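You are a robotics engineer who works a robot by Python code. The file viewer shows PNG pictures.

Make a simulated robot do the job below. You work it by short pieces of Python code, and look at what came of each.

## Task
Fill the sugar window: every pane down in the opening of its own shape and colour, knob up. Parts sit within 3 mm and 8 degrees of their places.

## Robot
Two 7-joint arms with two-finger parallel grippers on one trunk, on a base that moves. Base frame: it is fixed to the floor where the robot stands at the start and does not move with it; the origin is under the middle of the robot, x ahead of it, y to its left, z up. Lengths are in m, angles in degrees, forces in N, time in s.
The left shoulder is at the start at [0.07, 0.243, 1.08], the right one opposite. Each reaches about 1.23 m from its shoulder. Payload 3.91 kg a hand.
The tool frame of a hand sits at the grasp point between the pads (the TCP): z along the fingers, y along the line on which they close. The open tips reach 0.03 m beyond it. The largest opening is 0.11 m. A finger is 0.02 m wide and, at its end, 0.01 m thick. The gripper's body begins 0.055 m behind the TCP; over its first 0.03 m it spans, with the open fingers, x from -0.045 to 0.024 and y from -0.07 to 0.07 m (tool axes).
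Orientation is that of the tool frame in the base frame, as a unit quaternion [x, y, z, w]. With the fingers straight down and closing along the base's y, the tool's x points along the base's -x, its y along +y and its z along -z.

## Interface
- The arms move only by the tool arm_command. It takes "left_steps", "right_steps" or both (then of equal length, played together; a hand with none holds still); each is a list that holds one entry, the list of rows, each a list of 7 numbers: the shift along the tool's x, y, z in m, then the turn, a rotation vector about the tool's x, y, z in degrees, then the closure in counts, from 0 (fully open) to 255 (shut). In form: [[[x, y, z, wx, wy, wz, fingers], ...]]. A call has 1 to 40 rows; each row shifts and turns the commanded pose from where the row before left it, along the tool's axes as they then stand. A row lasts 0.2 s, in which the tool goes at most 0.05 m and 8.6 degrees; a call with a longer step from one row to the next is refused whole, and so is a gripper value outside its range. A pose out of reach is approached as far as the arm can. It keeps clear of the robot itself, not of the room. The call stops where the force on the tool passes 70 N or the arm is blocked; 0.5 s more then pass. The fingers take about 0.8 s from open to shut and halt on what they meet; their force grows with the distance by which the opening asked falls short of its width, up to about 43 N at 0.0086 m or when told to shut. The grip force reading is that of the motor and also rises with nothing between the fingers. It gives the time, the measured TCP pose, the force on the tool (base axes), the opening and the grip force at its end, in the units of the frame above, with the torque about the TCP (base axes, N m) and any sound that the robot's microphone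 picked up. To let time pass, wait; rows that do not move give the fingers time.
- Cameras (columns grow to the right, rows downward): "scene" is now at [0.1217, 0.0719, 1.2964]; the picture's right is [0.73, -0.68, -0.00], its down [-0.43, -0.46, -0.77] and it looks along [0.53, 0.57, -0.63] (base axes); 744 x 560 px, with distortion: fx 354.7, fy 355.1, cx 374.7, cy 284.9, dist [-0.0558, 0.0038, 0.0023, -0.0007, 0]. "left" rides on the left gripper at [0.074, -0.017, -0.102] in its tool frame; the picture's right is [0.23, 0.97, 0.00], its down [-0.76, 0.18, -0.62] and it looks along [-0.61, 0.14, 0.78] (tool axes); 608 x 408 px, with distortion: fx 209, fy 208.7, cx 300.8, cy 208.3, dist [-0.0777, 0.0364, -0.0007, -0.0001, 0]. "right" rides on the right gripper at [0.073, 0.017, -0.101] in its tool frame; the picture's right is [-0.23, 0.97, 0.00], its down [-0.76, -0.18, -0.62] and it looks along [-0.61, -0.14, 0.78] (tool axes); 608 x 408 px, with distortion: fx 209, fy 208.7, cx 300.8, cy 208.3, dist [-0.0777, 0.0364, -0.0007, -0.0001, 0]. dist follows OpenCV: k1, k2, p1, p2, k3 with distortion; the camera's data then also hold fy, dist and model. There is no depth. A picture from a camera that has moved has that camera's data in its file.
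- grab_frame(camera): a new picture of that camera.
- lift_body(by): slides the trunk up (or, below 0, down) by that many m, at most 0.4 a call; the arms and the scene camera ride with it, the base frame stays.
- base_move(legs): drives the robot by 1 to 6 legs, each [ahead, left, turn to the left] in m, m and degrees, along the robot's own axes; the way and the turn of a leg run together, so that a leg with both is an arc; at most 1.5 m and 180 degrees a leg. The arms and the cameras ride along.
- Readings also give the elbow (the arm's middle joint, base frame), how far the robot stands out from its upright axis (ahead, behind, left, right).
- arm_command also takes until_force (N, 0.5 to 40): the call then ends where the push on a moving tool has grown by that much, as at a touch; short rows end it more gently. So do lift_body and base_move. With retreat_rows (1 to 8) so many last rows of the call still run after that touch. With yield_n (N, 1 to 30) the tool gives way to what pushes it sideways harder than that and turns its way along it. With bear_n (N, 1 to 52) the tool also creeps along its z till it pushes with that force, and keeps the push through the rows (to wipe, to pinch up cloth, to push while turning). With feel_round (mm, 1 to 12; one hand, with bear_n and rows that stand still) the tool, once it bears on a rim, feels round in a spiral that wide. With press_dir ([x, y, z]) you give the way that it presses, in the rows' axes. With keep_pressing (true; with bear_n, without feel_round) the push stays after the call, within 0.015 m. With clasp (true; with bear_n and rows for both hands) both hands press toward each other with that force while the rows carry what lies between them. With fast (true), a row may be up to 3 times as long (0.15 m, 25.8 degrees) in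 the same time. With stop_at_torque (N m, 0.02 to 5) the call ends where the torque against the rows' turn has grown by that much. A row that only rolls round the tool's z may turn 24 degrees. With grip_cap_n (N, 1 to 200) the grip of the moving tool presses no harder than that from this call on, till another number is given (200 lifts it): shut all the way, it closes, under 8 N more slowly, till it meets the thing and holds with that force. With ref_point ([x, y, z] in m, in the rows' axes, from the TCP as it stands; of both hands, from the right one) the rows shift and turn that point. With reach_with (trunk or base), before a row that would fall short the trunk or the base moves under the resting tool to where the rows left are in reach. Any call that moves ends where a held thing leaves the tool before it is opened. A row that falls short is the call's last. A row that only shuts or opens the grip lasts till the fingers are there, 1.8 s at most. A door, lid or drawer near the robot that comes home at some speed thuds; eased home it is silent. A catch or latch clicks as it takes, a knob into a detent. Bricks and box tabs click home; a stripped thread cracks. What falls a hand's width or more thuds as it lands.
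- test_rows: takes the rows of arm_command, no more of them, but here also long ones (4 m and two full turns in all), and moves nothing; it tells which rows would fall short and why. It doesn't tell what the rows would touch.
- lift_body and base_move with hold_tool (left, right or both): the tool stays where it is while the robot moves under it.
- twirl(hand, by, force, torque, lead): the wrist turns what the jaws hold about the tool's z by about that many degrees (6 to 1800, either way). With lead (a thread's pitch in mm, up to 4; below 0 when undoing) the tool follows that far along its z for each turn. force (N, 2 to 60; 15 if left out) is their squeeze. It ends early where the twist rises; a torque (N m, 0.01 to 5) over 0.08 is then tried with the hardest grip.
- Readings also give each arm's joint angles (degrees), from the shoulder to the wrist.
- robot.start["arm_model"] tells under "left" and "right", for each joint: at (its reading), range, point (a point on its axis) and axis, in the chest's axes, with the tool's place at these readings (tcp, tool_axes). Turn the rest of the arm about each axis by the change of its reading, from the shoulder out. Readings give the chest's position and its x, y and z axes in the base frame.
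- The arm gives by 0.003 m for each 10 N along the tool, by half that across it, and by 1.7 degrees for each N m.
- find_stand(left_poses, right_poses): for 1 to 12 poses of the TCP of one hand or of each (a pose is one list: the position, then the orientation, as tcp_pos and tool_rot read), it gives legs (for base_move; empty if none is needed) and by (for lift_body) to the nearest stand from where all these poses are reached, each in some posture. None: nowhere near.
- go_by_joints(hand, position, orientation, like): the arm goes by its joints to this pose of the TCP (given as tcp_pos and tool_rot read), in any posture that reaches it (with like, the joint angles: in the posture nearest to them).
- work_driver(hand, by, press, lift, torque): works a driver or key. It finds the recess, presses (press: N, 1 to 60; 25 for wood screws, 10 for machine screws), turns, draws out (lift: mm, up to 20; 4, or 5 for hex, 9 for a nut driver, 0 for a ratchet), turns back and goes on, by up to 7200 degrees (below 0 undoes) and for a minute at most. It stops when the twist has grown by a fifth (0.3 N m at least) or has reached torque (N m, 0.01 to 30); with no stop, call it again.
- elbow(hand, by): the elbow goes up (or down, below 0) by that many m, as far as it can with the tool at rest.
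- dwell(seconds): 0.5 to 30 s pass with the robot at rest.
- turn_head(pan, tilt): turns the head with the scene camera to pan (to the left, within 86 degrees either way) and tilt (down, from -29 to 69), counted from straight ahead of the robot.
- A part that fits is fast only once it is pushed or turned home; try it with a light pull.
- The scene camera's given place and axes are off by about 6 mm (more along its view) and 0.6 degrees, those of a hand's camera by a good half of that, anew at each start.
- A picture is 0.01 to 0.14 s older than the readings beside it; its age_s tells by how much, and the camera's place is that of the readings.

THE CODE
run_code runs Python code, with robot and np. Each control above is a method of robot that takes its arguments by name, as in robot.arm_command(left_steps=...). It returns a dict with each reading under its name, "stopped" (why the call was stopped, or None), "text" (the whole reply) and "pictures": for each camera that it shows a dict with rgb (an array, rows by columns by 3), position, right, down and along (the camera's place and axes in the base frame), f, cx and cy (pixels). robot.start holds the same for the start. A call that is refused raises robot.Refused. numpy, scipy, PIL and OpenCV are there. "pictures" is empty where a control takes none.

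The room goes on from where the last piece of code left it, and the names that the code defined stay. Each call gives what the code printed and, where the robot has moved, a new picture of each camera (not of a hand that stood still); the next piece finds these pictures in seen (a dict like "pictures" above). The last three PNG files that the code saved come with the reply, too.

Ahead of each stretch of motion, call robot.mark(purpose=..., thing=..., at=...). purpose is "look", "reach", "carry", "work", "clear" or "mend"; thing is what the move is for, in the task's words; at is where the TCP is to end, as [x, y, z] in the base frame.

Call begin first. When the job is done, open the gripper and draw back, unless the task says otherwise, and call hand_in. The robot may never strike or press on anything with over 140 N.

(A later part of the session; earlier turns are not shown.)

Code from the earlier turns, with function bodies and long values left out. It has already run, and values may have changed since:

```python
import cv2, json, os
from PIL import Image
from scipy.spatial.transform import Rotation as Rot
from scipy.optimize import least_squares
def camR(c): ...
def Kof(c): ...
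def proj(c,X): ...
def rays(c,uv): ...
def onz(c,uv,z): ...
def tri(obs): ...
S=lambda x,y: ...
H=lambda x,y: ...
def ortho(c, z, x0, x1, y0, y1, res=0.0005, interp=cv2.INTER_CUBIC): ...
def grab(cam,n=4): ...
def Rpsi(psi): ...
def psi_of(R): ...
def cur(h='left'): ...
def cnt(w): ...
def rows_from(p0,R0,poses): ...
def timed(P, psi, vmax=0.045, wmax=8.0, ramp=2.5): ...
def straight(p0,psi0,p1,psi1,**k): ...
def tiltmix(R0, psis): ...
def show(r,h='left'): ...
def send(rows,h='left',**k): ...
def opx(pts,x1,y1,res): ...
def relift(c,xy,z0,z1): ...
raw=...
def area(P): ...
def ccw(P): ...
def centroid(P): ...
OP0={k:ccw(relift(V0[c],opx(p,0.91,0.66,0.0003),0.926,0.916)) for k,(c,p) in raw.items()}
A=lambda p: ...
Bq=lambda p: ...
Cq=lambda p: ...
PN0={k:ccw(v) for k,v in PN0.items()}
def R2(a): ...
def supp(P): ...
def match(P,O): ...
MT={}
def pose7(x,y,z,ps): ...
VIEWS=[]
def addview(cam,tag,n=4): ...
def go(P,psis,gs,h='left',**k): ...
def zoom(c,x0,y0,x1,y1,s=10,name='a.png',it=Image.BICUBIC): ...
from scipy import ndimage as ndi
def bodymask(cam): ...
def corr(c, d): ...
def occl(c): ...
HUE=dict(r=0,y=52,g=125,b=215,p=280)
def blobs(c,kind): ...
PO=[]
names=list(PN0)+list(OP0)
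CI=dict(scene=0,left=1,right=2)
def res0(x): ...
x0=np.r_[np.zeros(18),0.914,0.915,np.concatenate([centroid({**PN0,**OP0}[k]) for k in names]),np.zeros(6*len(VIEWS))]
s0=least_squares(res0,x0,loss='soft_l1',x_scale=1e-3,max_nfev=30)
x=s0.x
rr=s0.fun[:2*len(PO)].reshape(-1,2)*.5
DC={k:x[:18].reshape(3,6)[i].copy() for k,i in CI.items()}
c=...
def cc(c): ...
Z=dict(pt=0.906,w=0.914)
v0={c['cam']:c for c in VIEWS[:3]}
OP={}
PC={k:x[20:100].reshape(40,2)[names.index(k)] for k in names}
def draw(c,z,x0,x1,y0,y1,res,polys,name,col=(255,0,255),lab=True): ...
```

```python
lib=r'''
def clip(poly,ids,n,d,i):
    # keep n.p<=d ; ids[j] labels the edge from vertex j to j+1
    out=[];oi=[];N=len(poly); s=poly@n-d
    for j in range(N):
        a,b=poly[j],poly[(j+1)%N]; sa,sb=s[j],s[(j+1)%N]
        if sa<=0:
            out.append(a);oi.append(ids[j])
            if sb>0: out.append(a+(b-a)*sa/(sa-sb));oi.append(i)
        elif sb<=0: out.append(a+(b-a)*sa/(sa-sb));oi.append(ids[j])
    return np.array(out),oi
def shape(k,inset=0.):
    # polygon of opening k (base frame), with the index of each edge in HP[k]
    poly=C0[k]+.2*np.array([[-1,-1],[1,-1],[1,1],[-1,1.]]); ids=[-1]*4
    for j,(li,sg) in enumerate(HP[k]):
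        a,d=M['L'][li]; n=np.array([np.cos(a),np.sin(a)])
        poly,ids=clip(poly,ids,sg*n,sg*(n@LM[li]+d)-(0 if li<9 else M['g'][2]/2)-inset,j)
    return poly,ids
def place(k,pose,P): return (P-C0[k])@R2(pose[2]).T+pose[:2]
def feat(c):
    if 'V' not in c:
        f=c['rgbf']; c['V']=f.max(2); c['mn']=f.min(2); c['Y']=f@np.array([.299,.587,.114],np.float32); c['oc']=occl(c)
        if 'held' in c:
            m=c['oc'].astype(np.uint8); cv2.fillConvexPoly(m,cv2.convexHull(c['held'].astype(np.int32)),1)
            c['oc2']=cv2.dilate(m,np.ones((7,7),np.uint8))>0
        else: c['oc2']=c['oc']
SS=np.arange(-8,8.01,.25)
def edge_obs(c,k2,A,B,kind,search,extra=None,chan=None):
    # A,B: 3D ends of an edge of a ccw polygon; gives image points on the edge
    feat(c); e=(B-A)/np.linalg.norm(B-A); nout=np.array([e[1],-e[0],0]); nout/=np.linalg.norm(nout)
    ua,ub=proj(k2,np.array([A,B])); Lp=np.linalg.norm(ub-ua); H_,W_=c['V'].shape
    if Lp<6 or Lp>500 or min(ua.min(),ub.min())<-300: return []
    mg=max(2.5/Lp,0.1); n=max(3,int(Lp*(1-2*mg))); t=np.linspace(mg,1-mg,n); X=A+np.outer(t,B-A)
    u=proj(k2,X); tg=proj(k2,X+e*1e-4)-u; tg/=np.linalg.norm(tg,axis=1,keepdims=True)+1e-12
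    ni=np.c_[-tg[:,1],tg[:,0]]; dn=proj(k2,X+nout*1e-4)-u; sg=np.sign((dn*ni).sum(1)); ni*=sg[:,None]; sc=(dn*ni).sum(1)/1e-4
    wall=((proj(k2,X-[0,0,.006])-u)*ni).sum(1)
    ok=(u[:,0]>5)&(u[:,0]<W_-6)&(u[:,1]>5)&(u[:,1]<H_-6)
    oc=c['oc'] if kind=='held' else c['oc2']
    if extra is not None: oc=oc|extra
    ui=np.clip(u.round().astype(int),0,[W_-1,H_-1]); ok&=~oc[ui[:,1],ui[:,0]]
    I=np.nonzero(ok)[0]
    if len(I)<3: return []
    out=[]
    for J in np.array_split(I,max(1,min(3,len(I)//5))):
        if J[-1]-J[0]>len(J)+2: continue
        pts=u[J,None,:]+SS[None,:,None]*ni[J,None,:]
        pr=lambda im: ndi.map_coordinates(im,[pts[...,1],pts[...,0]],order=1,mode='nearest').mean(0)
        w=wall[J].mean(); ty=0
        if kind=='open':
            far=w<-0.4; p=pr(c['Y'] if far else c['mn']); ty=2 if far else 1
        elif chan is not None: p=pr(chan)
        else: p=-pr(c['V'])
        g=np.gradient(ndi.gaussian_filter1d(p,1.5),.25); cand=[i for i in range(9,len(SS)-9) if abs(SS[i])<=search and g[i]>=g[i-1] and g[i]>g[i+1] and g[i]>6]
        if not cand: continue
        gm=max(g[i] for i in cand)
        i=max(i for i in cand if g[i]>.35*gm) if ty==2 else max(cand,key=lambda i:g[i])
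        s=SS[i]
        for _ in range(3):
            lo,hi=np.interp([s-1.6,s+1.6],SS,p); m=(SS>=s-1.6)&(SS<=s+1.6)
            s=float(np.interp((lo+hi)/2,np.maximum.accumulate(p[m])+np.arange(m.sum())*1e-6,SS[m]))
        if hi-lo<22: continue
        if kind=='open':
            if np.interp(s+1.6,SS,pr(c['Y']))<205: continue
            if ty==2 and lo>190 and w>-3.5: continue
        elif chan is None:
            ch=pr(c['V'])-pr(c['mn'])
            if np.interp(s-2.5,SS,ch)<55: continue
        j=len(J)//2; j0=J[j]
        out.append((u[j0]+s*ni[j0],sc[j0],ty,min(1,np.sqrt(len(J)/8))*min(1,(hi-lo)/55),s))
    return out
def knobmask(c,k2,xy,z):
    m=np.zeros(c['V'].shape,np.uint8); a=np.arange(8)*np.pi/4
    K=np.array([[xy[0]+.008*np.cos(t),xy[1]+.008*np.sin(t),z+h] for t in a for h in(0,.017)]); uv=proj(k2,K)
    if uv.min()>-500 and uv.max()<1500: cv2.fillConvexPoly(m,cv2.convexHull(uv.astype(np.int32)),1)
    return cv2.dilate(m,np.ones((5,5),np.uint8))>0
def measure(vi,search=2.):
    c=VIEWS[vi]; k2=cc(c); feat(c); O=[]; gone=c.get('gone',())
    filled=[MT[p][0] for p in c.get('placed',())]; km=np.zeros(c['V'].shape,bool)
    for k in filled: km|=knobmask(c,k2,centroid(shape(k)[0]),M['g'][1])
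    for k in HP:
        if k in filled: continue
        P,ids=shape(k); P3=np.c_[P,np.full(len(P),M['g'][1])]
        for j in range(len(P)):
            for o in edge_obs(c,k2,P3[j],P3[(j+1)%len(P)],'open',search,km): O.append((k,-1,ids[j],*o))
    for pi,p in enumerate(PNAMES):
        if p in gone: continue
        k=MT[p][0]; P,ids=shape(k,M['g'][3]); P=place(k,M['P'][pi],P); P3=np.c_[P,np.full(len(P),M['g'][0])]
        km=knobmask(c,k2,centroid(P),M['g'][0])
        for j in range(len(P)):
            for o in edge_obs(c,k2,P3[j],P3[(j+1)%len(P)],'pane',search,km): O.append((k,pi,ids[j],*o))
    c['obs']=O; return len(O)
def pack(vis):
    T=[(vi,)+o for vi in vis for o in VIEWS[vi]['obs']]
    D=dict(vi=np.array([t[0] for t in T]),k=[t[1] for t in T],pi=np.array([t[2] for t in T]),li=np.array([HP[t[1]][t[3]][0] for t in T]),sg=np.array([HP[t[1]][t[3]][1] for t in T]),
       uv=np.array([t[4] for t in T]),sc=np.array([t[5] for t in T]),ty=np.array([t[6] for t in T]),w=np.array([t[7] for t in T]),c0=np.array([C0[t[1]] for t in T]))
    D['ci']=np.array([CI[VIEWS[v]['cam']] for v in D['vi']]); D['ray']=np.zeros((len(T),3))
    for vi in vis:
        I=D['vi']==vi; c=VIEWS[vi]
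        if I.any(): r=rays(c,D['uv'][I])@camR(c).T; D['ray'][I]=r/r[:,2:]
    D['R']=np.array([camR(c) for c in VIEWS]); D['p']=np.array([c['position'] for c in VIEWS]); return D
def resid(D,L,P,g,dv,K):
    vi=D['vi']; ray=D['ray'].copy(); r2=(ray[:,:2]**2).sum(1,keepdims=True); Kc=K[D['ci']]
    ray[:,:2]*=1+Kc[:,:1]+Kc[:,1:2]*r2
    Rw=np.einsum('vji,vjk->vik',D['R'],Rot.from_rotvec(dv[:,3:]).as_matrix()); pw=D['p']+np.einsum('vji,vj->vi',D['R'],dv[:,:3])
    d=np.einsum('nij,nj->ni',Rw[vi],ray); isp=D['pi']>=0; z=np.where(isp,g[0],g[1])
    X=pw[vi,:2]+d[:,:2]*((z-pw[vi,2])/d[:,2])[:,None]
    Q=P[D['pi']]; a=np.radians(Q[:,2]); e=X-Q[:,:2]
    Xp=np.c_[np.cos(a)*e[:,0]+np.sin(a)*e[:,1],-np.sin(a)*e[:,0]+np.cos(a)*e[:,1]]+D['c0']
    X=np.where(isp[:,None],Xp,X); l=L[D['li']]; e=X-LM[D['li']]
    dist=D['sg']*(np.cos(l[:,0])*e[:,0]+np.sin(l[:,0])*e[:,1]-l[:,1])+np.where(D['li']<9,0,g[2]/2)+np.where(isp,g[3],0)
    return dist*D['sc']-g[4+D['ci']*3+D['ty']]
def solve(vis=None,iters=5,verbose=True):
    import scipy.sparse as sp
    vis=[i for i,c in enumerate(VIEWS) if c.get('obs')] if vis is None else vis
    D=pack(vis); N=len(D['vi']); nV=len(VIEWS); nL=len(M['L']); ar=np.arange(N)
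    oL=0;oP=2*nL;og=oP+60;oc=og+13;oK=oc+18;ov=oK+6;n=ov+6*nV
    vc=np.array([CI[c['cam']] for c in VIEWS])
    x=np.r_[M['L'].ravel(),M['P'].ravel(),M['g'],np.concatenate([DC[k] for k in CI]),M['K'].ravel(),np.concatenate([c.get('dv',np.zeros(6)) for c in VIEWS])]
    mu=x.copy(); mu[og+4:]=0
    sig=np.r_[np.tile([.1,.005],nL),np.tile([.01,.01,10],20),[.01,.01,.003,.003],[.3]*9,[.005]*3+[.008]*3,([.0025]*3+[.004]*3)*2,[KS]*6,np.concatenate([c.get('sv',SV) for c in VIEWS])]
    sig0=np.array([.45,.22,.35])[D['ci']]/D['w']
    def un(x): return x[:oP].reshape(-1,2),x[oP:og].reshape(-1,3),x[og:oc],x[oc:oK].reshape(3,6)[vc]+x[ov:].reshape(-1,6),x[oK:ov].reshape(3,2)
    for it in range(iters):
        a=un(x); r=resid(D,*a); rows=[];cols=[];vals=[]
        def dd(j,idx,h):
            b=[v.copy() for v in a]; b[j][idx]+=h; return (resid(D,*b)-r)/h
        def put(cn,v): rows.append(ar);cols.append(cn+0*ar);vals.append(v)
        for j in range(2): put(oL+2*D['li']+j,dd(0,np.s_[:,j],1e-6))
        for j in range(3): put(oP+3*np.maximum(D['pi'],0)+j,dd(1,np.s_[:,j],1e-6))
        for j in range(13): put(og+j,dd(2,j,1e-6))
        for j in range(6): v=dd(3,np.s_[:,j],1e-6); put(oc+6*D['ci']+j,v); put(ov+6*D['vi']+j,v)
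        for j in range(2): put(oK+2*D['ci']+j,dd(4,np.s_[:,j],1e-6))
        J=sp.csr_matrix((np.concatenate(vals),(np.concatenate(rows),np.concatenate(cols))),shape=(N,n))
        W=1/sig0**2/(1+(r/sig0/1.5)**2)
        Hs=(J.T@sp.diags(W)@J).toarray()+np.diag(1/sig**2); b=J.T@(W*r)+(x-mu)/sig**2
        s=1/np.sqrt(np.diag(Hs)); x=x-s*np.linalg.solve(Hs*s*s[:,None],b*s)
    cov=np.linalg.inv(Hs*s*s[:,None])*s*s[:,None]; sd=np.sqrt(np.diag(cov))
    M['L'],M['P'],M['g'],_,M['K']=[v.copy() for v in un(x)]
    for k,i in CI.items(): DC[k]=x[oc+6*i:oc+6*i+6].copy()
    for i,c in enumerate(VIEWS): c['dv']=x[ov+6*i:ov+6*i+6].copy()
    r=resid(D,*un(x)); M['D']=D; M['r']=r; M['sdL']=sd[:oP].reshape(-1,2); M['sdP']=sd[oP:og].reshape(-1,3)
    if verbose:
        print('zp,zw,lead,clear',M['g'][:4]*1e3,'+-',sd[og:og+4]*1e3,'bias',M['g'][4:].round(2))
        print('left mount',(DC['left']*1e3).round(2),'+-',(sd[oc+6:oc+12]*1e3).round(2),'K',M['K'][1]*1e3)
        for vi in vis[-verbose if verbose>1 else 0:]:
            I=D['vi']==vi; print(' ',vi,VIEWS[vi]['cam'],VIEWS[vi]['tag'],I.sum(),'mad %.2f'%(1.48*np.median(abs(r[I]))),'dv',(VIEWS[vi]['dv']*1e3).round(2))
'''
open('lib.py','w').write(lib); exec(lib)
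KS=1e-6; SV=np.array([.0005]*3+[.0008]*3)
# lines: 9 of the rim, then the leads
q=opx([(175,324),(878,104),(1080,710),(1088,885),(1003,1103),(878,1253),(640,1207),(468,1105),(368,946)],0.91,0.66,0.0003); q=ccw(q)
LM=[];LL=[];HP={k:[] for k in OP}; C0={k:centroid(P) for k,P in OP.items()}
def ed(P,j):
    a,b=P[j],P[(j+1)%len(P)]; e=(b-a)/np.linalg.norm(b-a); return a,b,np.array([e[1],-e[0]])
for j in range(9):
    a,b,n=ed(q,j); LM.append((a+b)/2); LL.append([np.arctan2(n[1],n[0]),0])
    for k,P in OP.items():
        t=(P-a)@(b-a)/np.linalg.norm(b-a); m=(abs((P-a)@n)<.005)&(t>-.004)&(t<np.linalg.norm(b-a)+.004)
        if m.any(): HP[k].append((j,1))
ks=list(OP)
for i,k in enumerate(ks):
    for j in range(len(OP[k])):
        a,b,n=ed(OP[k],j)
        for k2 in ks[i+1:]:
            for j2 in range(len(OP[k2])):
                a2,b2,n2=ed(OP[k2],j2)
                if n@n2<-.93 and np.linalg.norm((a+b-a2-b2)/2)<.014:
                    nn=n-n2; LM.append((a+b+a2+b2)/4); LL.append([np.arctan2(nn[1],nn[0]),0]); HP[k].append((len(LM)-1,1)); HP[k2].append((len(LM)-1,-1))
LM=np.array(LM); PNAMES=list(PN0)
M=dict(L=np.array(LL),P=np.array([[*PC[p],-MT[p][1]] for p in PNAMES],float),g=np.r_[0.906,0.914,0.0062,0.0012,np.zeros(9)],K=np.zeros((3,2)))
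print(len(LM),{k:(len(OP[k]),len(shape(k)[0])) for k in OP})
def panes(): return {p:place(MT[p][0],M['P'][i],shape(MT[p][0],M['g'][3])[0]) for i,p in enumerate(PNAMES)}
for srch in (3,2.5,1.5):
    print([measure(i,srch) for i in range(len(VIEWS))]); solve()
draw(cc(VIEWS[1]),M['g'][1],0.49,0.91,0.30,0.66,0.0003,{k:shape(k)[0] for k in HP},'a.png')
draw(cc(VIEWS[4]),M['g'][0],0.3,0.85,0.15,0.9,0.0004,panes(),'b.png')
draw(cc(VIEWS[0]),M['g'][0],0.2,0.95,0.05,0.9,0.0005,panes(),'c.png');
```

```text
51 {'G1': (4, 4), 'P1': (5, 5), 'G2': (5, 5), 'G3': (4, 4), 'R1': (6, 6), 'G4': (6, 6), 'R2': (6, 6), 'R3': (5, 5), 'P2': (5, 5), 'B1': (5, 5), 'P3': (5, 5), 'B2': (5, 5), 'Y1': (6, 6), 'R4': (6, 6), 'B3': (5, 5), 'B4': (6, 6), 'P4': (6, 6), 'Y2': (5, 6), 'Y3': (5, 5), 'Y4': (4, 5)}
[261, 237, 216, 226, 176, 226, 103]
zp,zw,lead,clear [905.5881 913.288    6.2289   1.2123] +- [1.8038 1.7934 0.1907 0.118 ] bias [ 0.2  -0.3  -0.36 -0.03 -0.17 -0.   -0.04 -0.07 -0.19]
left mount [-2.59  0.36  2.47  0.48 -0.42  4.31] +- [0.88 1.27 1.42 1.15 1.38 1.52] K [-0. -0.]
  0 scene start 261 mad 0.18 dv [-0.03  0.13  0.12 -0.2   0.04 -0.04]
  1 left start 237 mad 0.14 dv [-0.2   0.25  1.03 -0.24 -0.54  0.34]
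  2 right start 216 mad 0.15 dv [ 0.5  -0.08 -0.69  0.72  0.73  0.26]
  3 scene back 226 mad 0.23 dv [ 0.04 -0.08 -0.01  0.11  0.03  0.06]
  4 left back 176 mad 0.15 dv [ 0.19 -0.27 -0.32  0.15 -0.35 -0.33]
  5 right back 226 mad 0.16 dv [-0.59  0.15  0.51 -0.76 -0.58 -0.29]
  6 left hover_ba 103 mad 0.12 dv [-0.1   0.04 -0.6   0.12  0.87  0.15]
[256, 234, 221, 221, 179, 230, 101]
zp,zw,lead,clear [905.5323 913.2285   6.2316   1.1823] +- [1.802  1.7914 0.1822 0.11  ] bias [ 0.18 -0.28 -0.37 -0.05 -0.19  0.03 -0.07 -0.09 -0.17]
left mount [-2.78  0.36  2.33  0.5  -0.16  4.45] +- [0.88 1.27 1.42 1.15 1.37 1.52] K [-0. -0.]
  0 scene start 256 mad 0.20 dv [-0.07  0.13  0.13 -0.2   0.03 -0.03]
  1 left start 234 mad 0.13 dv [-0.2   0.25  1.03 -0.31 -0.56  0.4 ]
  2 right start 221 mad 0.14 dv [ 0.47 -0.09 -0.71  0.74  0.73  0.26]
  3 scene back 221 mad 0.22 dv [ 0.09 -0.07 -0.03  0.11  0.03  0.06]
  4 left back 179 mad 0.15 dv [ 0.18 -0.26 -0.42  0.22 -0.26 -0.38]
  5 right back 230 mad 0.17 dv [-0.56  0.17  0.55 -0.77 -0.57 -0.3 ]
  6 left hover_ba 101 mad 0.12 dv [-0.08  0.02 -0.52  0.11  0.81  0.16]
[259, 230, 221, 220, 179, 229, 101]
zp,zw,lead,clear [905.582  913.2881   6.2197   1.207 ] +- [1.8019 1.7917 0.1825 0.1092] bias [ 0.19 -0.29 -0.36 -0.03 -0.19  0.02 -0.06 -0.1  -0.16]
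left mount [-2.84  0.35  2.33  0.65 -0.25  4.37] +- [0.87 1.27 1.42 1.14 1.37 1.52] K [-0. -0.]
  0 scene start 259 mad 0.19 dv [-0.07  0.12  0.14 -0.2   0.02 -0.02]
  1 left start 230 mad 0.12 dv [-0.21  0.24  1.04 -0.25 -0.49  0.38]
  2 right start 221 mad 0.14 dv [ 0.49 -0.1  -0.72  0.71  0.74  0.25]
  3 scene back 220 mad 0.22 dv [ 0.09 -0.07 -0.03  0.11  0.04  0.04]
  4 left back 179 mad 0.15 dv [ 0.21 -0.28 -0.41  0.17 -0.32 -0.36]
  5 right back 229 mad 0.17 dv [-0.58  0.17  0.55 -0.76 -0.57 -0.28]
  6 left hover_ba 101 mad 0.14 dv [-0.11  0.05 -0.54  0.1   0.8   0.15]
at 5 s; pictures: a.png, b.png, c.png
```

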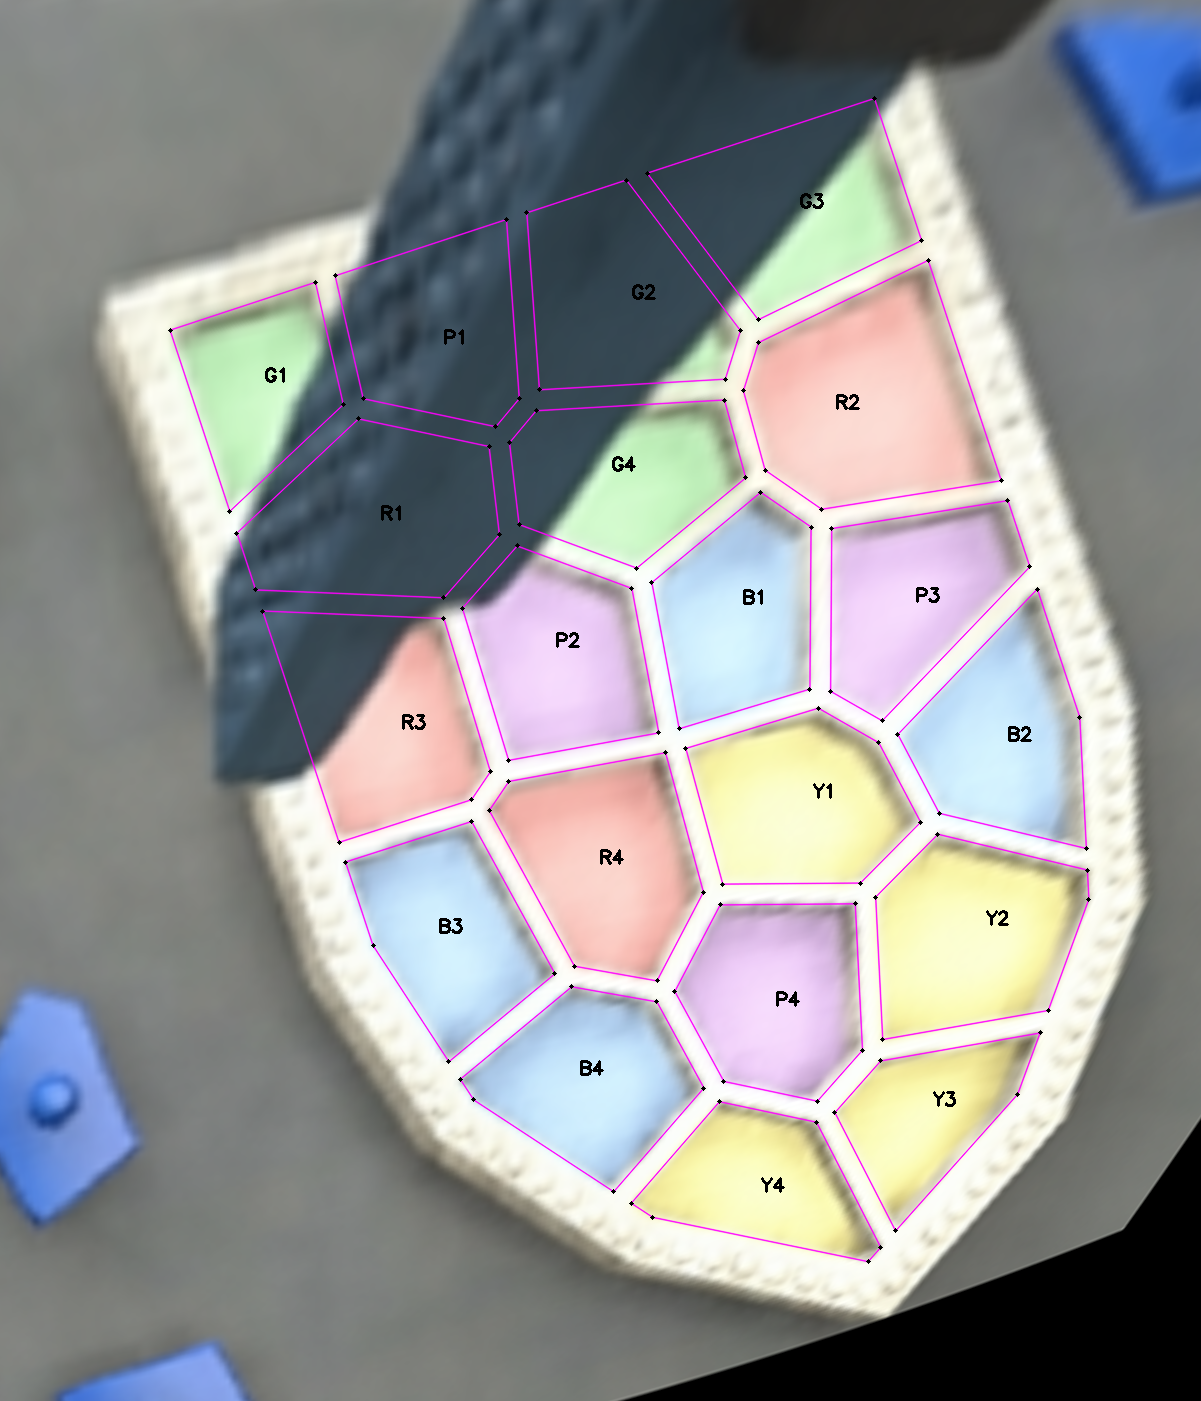

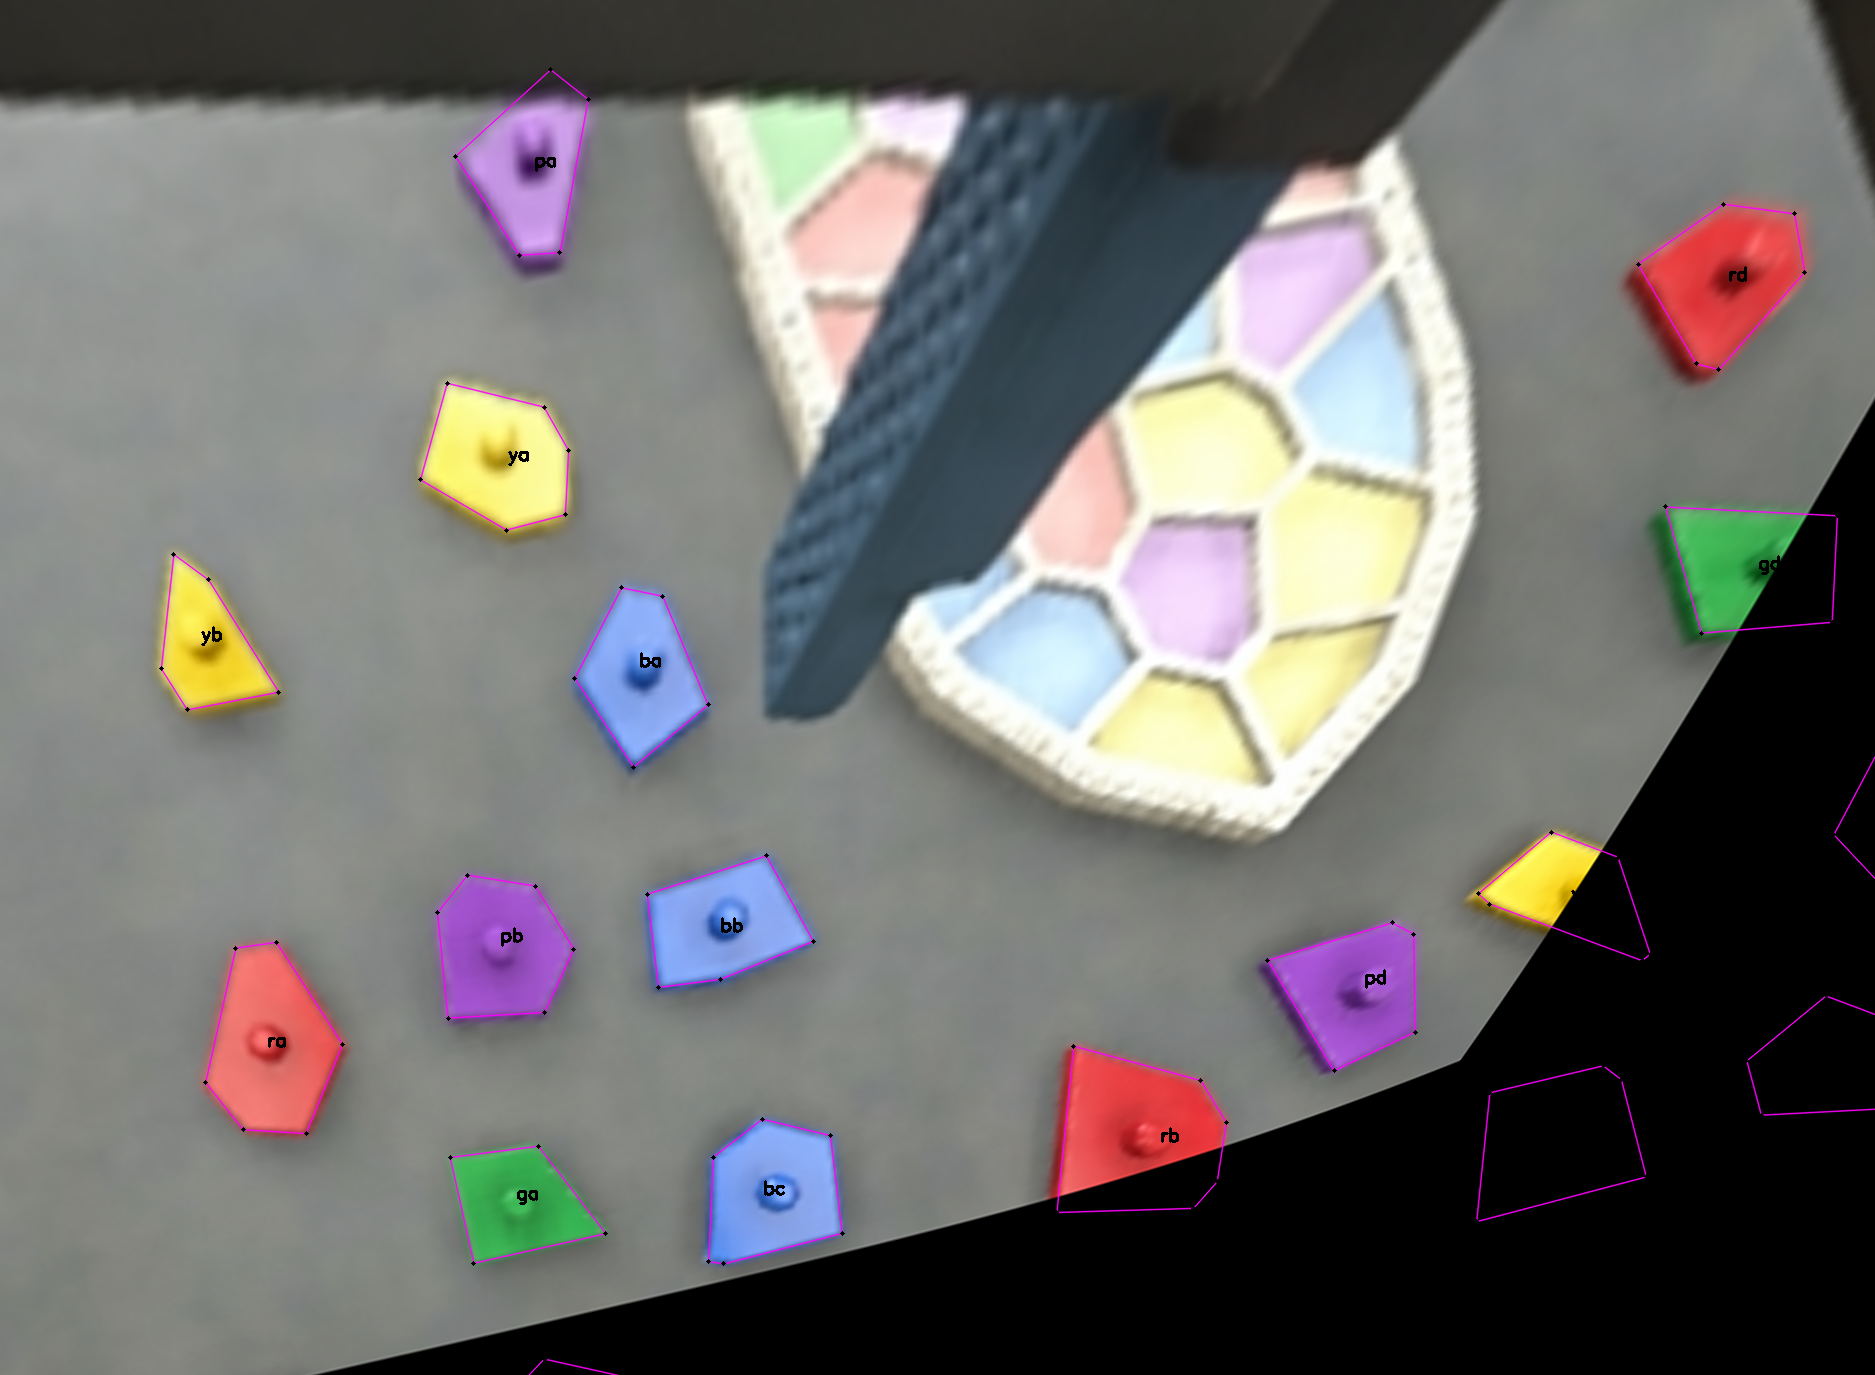

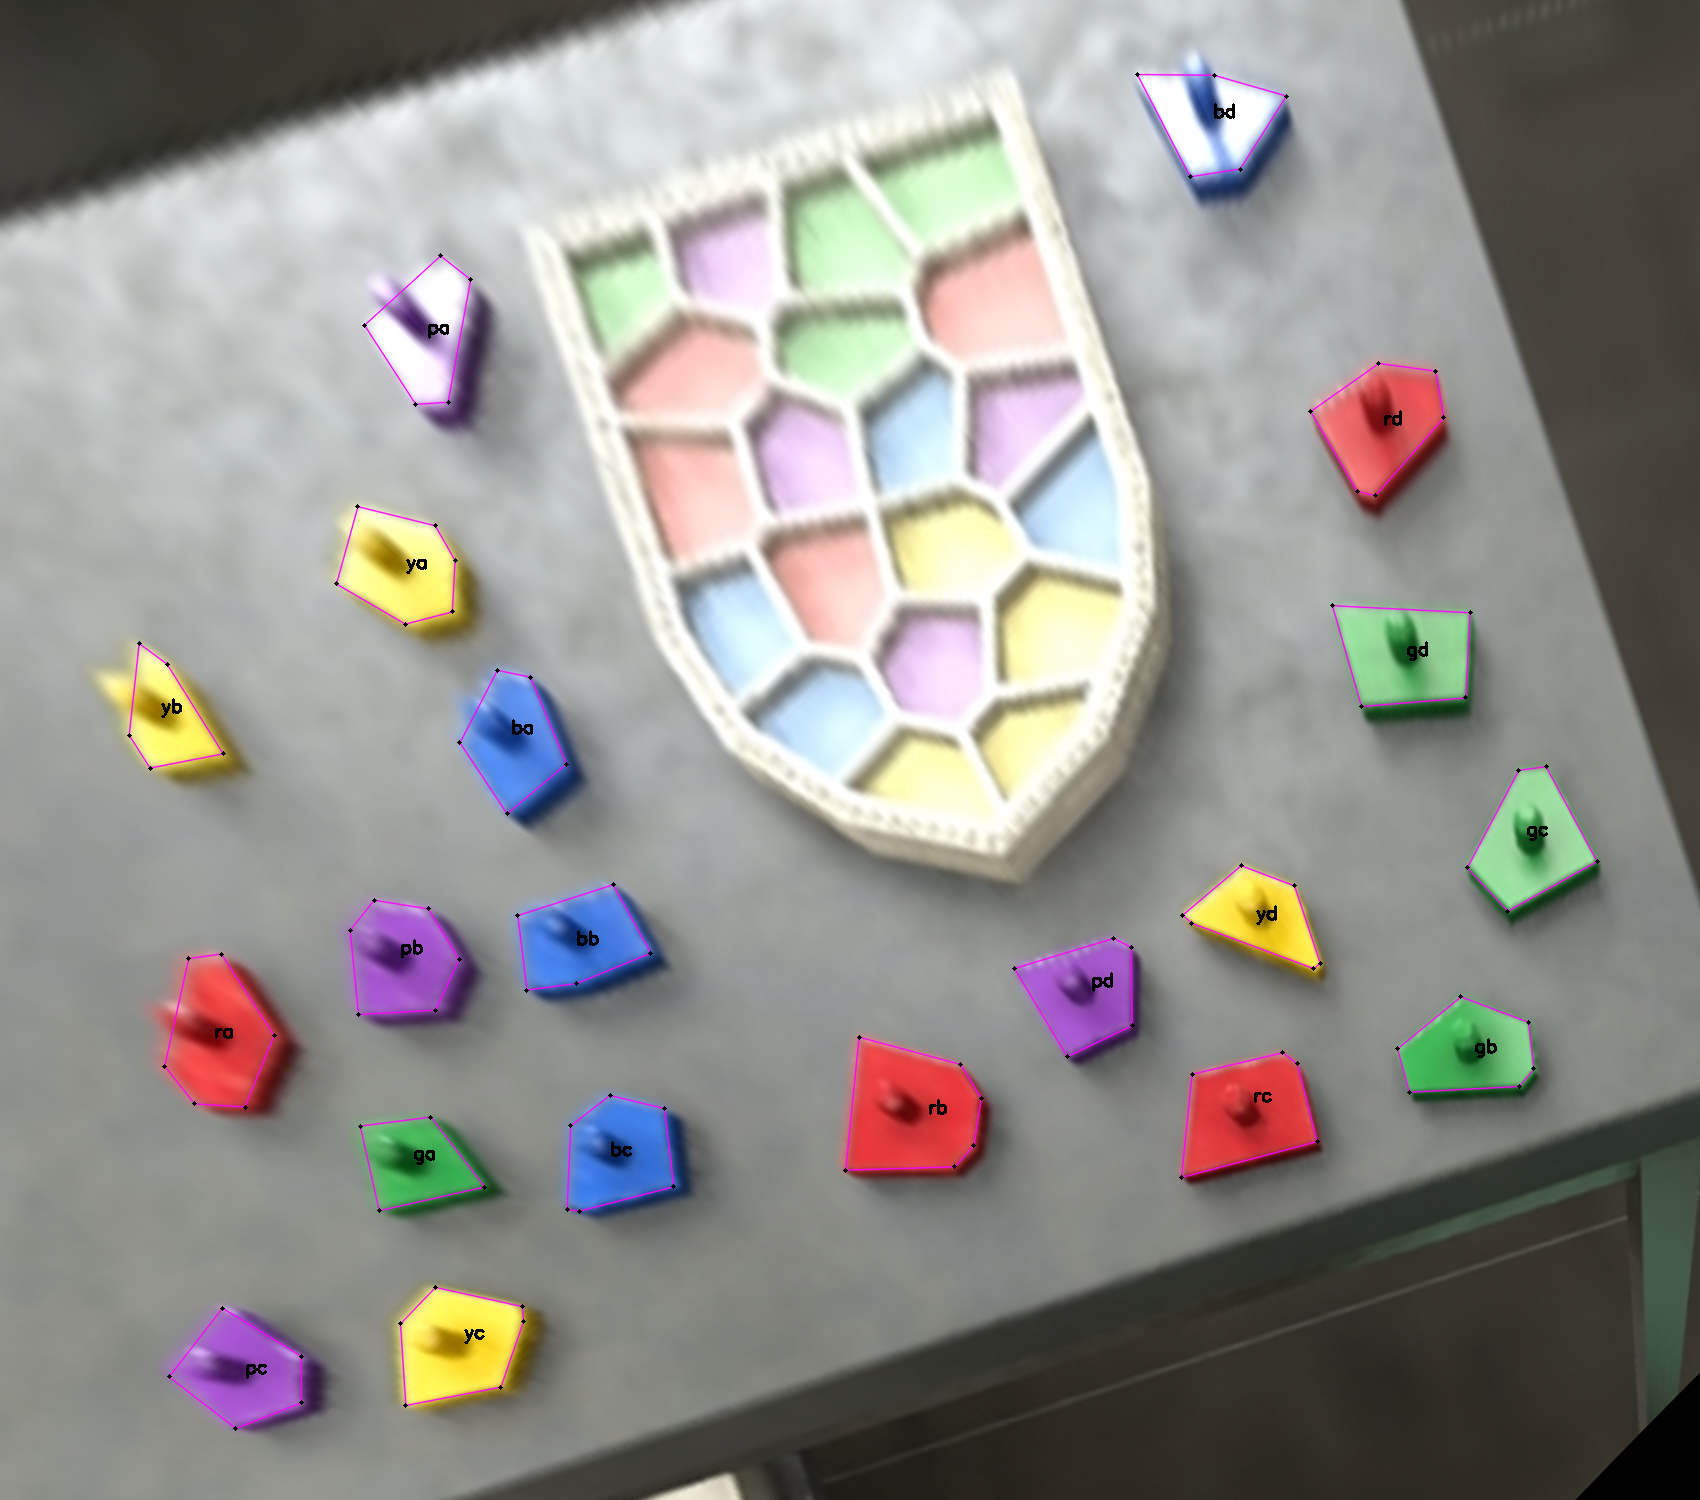

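```python
WY=np.degrees(M['L'][:9,0]); print(WY)
def knob_overlay(c,p,r=0.0065,h=0.015,h2=0.012,rt=0.004,a0=0,s=14,half=22):
    k2=cc(c); i=PNAMES.index(p); xy=centroid(panes()[p]); z=M['g'][0]
    a=np.radians(a0+M['P'][i,2]+45*np.arange(8)); u0=proj(k2,np.r_[xy,z+.007]).round().astype(int)
    x0,y0=u0-half; im=cv2.copyMakeBorder(c['rgb'],60,60,60,60,0)[y0+60:y0+60+2*half,x0+60:x0+60+2*half]
    im=cv2.resize(im,None,fx=s,fy=s,interpolation=cv2.INTER_CUBIC)
    for rr,hh,col in((r,0,(255,255,255)),(r,h2,(0,255,255)),(rt,h,(0,0,0))):
        uv=proj(k2,np.c_[xy[0]+rr*np.cos(a),xy[1]+rr*np.sin(a),np.full(8,z+hh)])
        for q in (uv-[x0,y0]+.5)*s-.5: cv2.circle(im,tuple(q.round().astype(int).tolist()),3,col,-1)
    return im
c=VIEWS[6]
a0=[w for w in WY if 10<w<30][0]; print(a0)
top=np.hstack([knob_overlay(c,p,a0=a0) for p in('bb','ba','yb')])
bot=np.hstack([knob_overlay(c,'ya',a0=a0),knob_overlay(VIEWS[0],'gb',a0=a0),knob_overlay(VIEWS[0],'rc',a0=a0)])
Image.fromarray(np.vstack([top,bot])).save('a.png')
def finger_overlay(c,box,s=10):
    k2=corr(c,DC['left']); x0,y0,x1,y1=box; im=cv2.resize(c['rgb'][y0:y1,x0:x1],None,fx=s,fy=s,interpolation=cv2.INTER_CUBIC)
    im=np.clip((im/255.)**0.7*255,0,255).astype(np.uint8); w=c['opening']/2
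    for sg in(-1,1):
        B=np.array([[xx,sg*yy,.03] for xx,yy in((.01,w),(.01,w+.01),(-.01,w+.01),(-.01,w))]+[[.01,sg*w,0],[-.01,sg*w,0]])
        for q in (proj(k2,c['tcp']+B@c['Rt'].T)-[x0,y0]+.5)*s-.5: cv2.circle(im,tuple(q.round().astype(int).tolist()),3,(255,0,0),-1)
    return im
Image.fromarray(finger_overlay(c,(230,145,390,255))).save('b.png')
Image.fromarray(finger_overlay(VIEWS[4],(150,135,450,265),6)).save('c.png')
```

```text
[ 123.135   146.7311  168.3926 -131.779  -110.0566  -87.1451  -71.6404   18.2083  108.2592]
18.208280432667895
at 5 s; pictures: a.png, b.png, c.png
```

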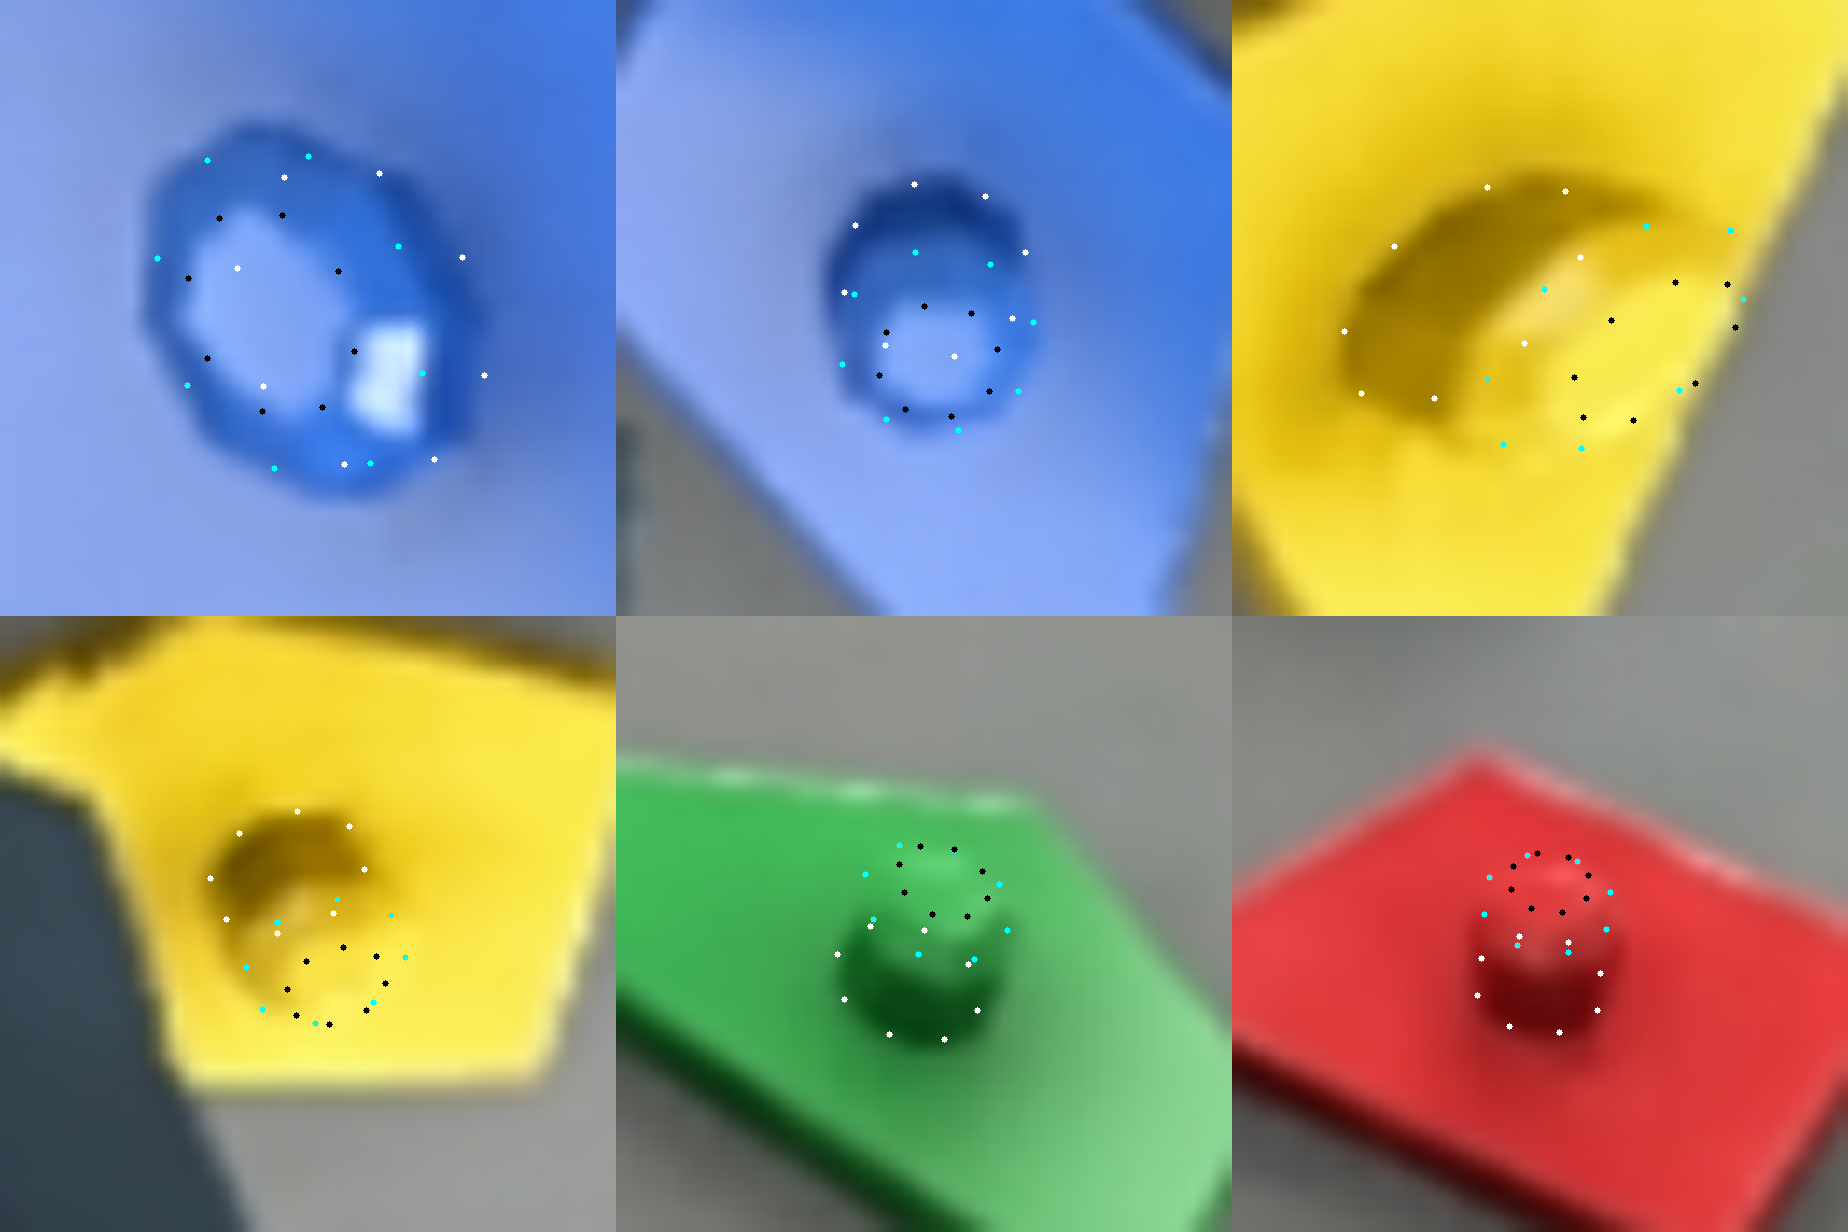

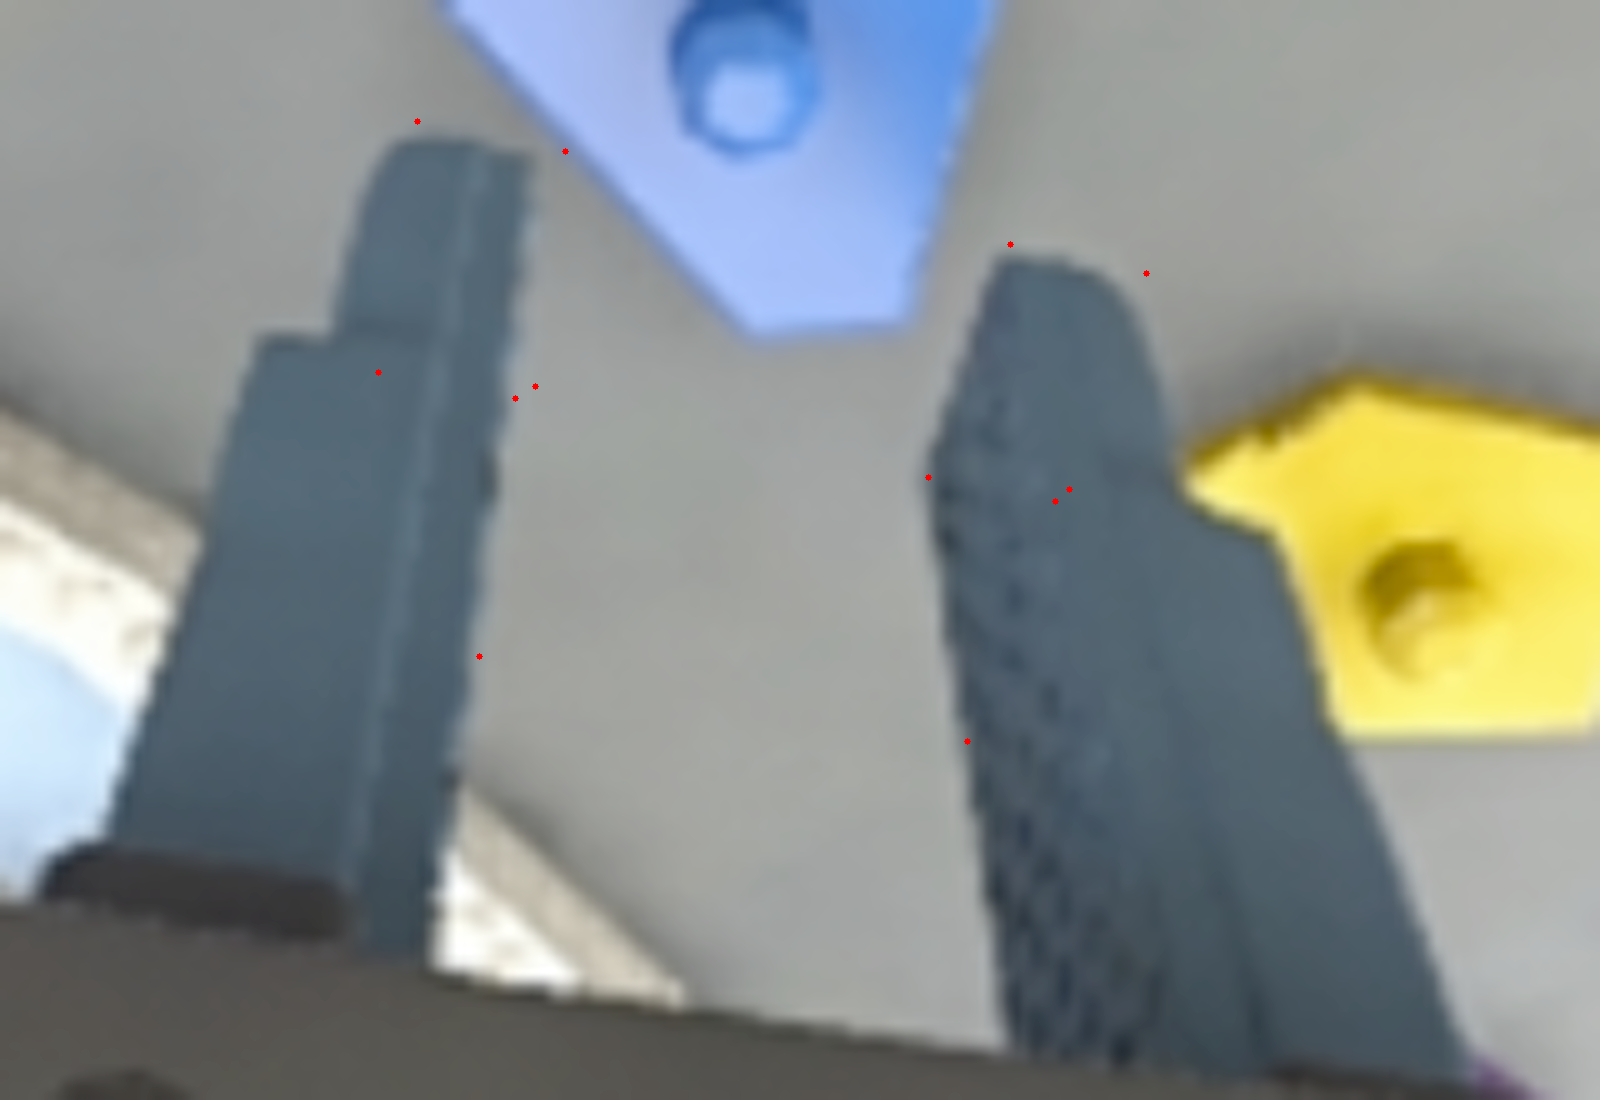

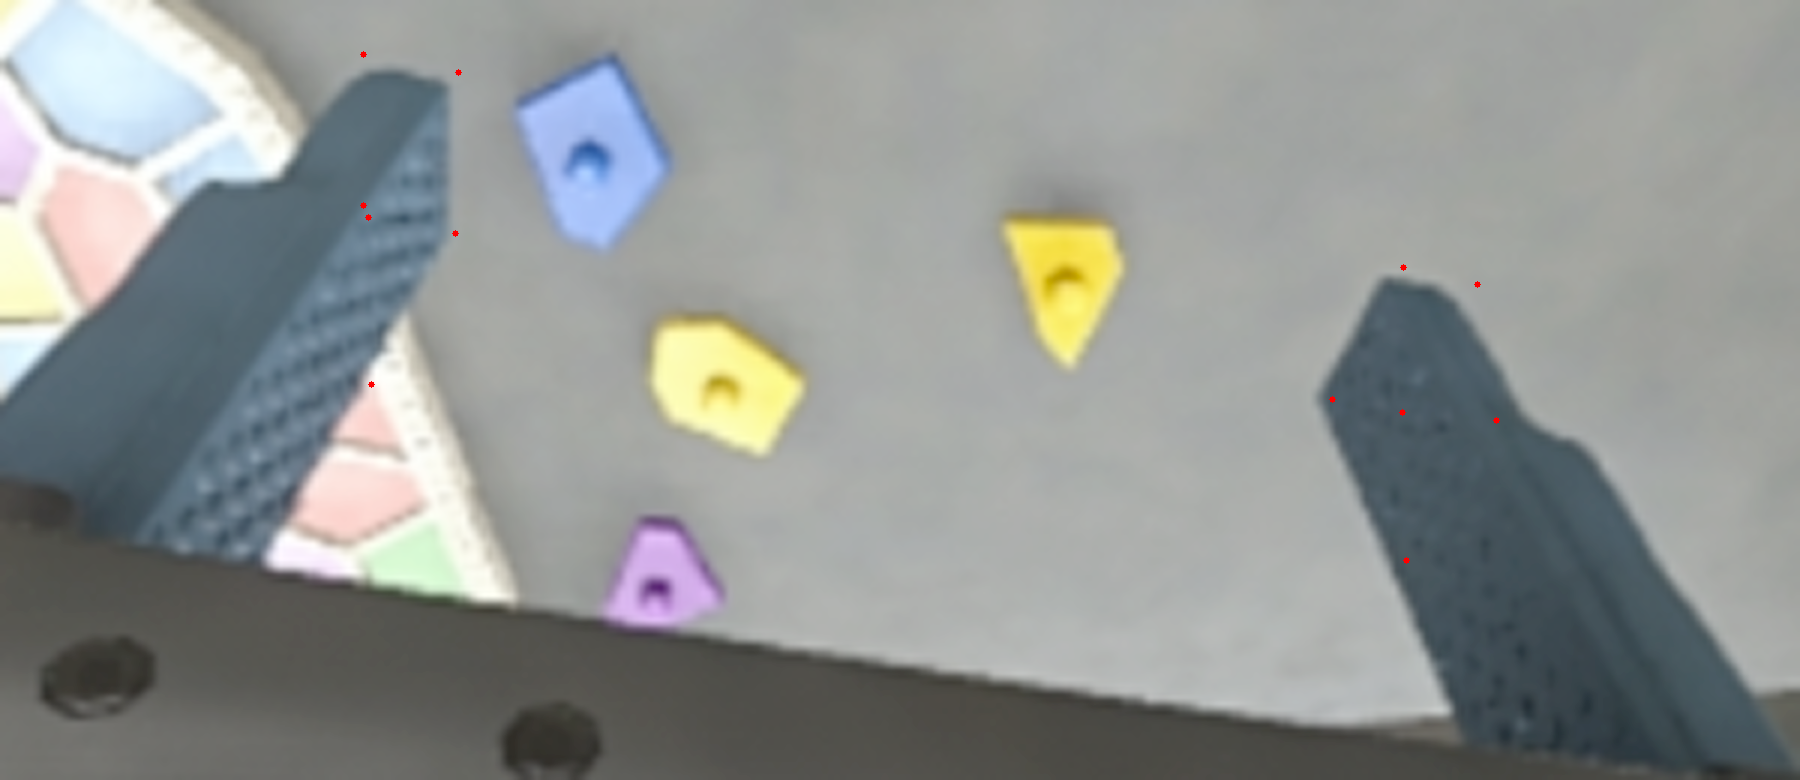

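```python
WA=a0
kw=dict(a0=a0+22.5,r=0.0072,h=0.014,h2=0.0105,rt=0.0042)
top=np.hstack([knob_overlay(c,p,**kw) for p in('bb','ba','yb')])
bot=np.hstack([knob_overlay(VIEWS[4],'bc',**kw),knob_overlay(VIEWS[1],'ra',**kw),knob_overlay(VIEWS[2],'gc',**kw)])
Image.fromarray(np.vstack([top,bot])).save('a.png')
k2=cc(c); x0,y0,x1,y1=60,160,250,250; s=10
im=cv2.resize(c['rgb'][y0:y1,x0:x1],None,fx=s,fy=s,interpolation=cv2.INTER_CUBIC)
for k in('Y4','Y3','B4','B3','P4','Y2'):
    P=shape(k)[0]
    for dz,col in((0,(255,0,255)),(-.006,(0,160,0))):
        Q=np.concatenate([np.linspace(P[j],P[(j+1)%len(P)],6) for j in range(len(P))])
        q=(proj(k2,np.c_[Q,np.full(len(Q),M['g'][1]+dz)])-[x0,y0]+.5)*s-.5
        cv2.polylines(im,[q.round().astype(np.int32)],True,col,1,cv2.LINE_AA)
Image.fromarray(im).save('b.png')
print({p:M['P'][i].round(4).tolist() for i,p in enumerate(PNAMES)})
```

```text
{'pa': [0.7859, 0.6874, 33.328], 'ya': [0.6669, 0.6991, -30.712], 'yb': [0.589, 0.8187, 73.8151], 'ba': [0.5814, 0.6429, 23.0265], 'pb': [0.4697, 0.6974, -177.1575], 'bb': [0.4773, 0.6112, 79.1613], 'ra': [0.4295, 0.7916, -100.2769], 'ga': [0.3703, 0.6946, 84.4062], 'bc': [0.3719, 0.5933, 47.8056], 'pc': [0.2628, 0.7802, -138.2292], 'yc': [0.2772, 0.6753, 0.946], 'rb': [0.3953, 0.4467, 155.8582], 'pd': [0.4545, 0.3588, 102.7026], 'yd': [0.4944, 0.2731, -8.7577], 'rc': [0.3941, 0.2757, 86.5119], 'gb': [0.4243, 0.1674, 179.711], 'gc': [0.5309, 0.135, 114.9981], 'gd': [0.6229, 0.1961, -21.142], 'rd': [0.7363, 0.2088, 109.9303], 'bd': [0.8923, 0.295, 71.1173]}
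at 5 s; pictures: a.png, b.png
```

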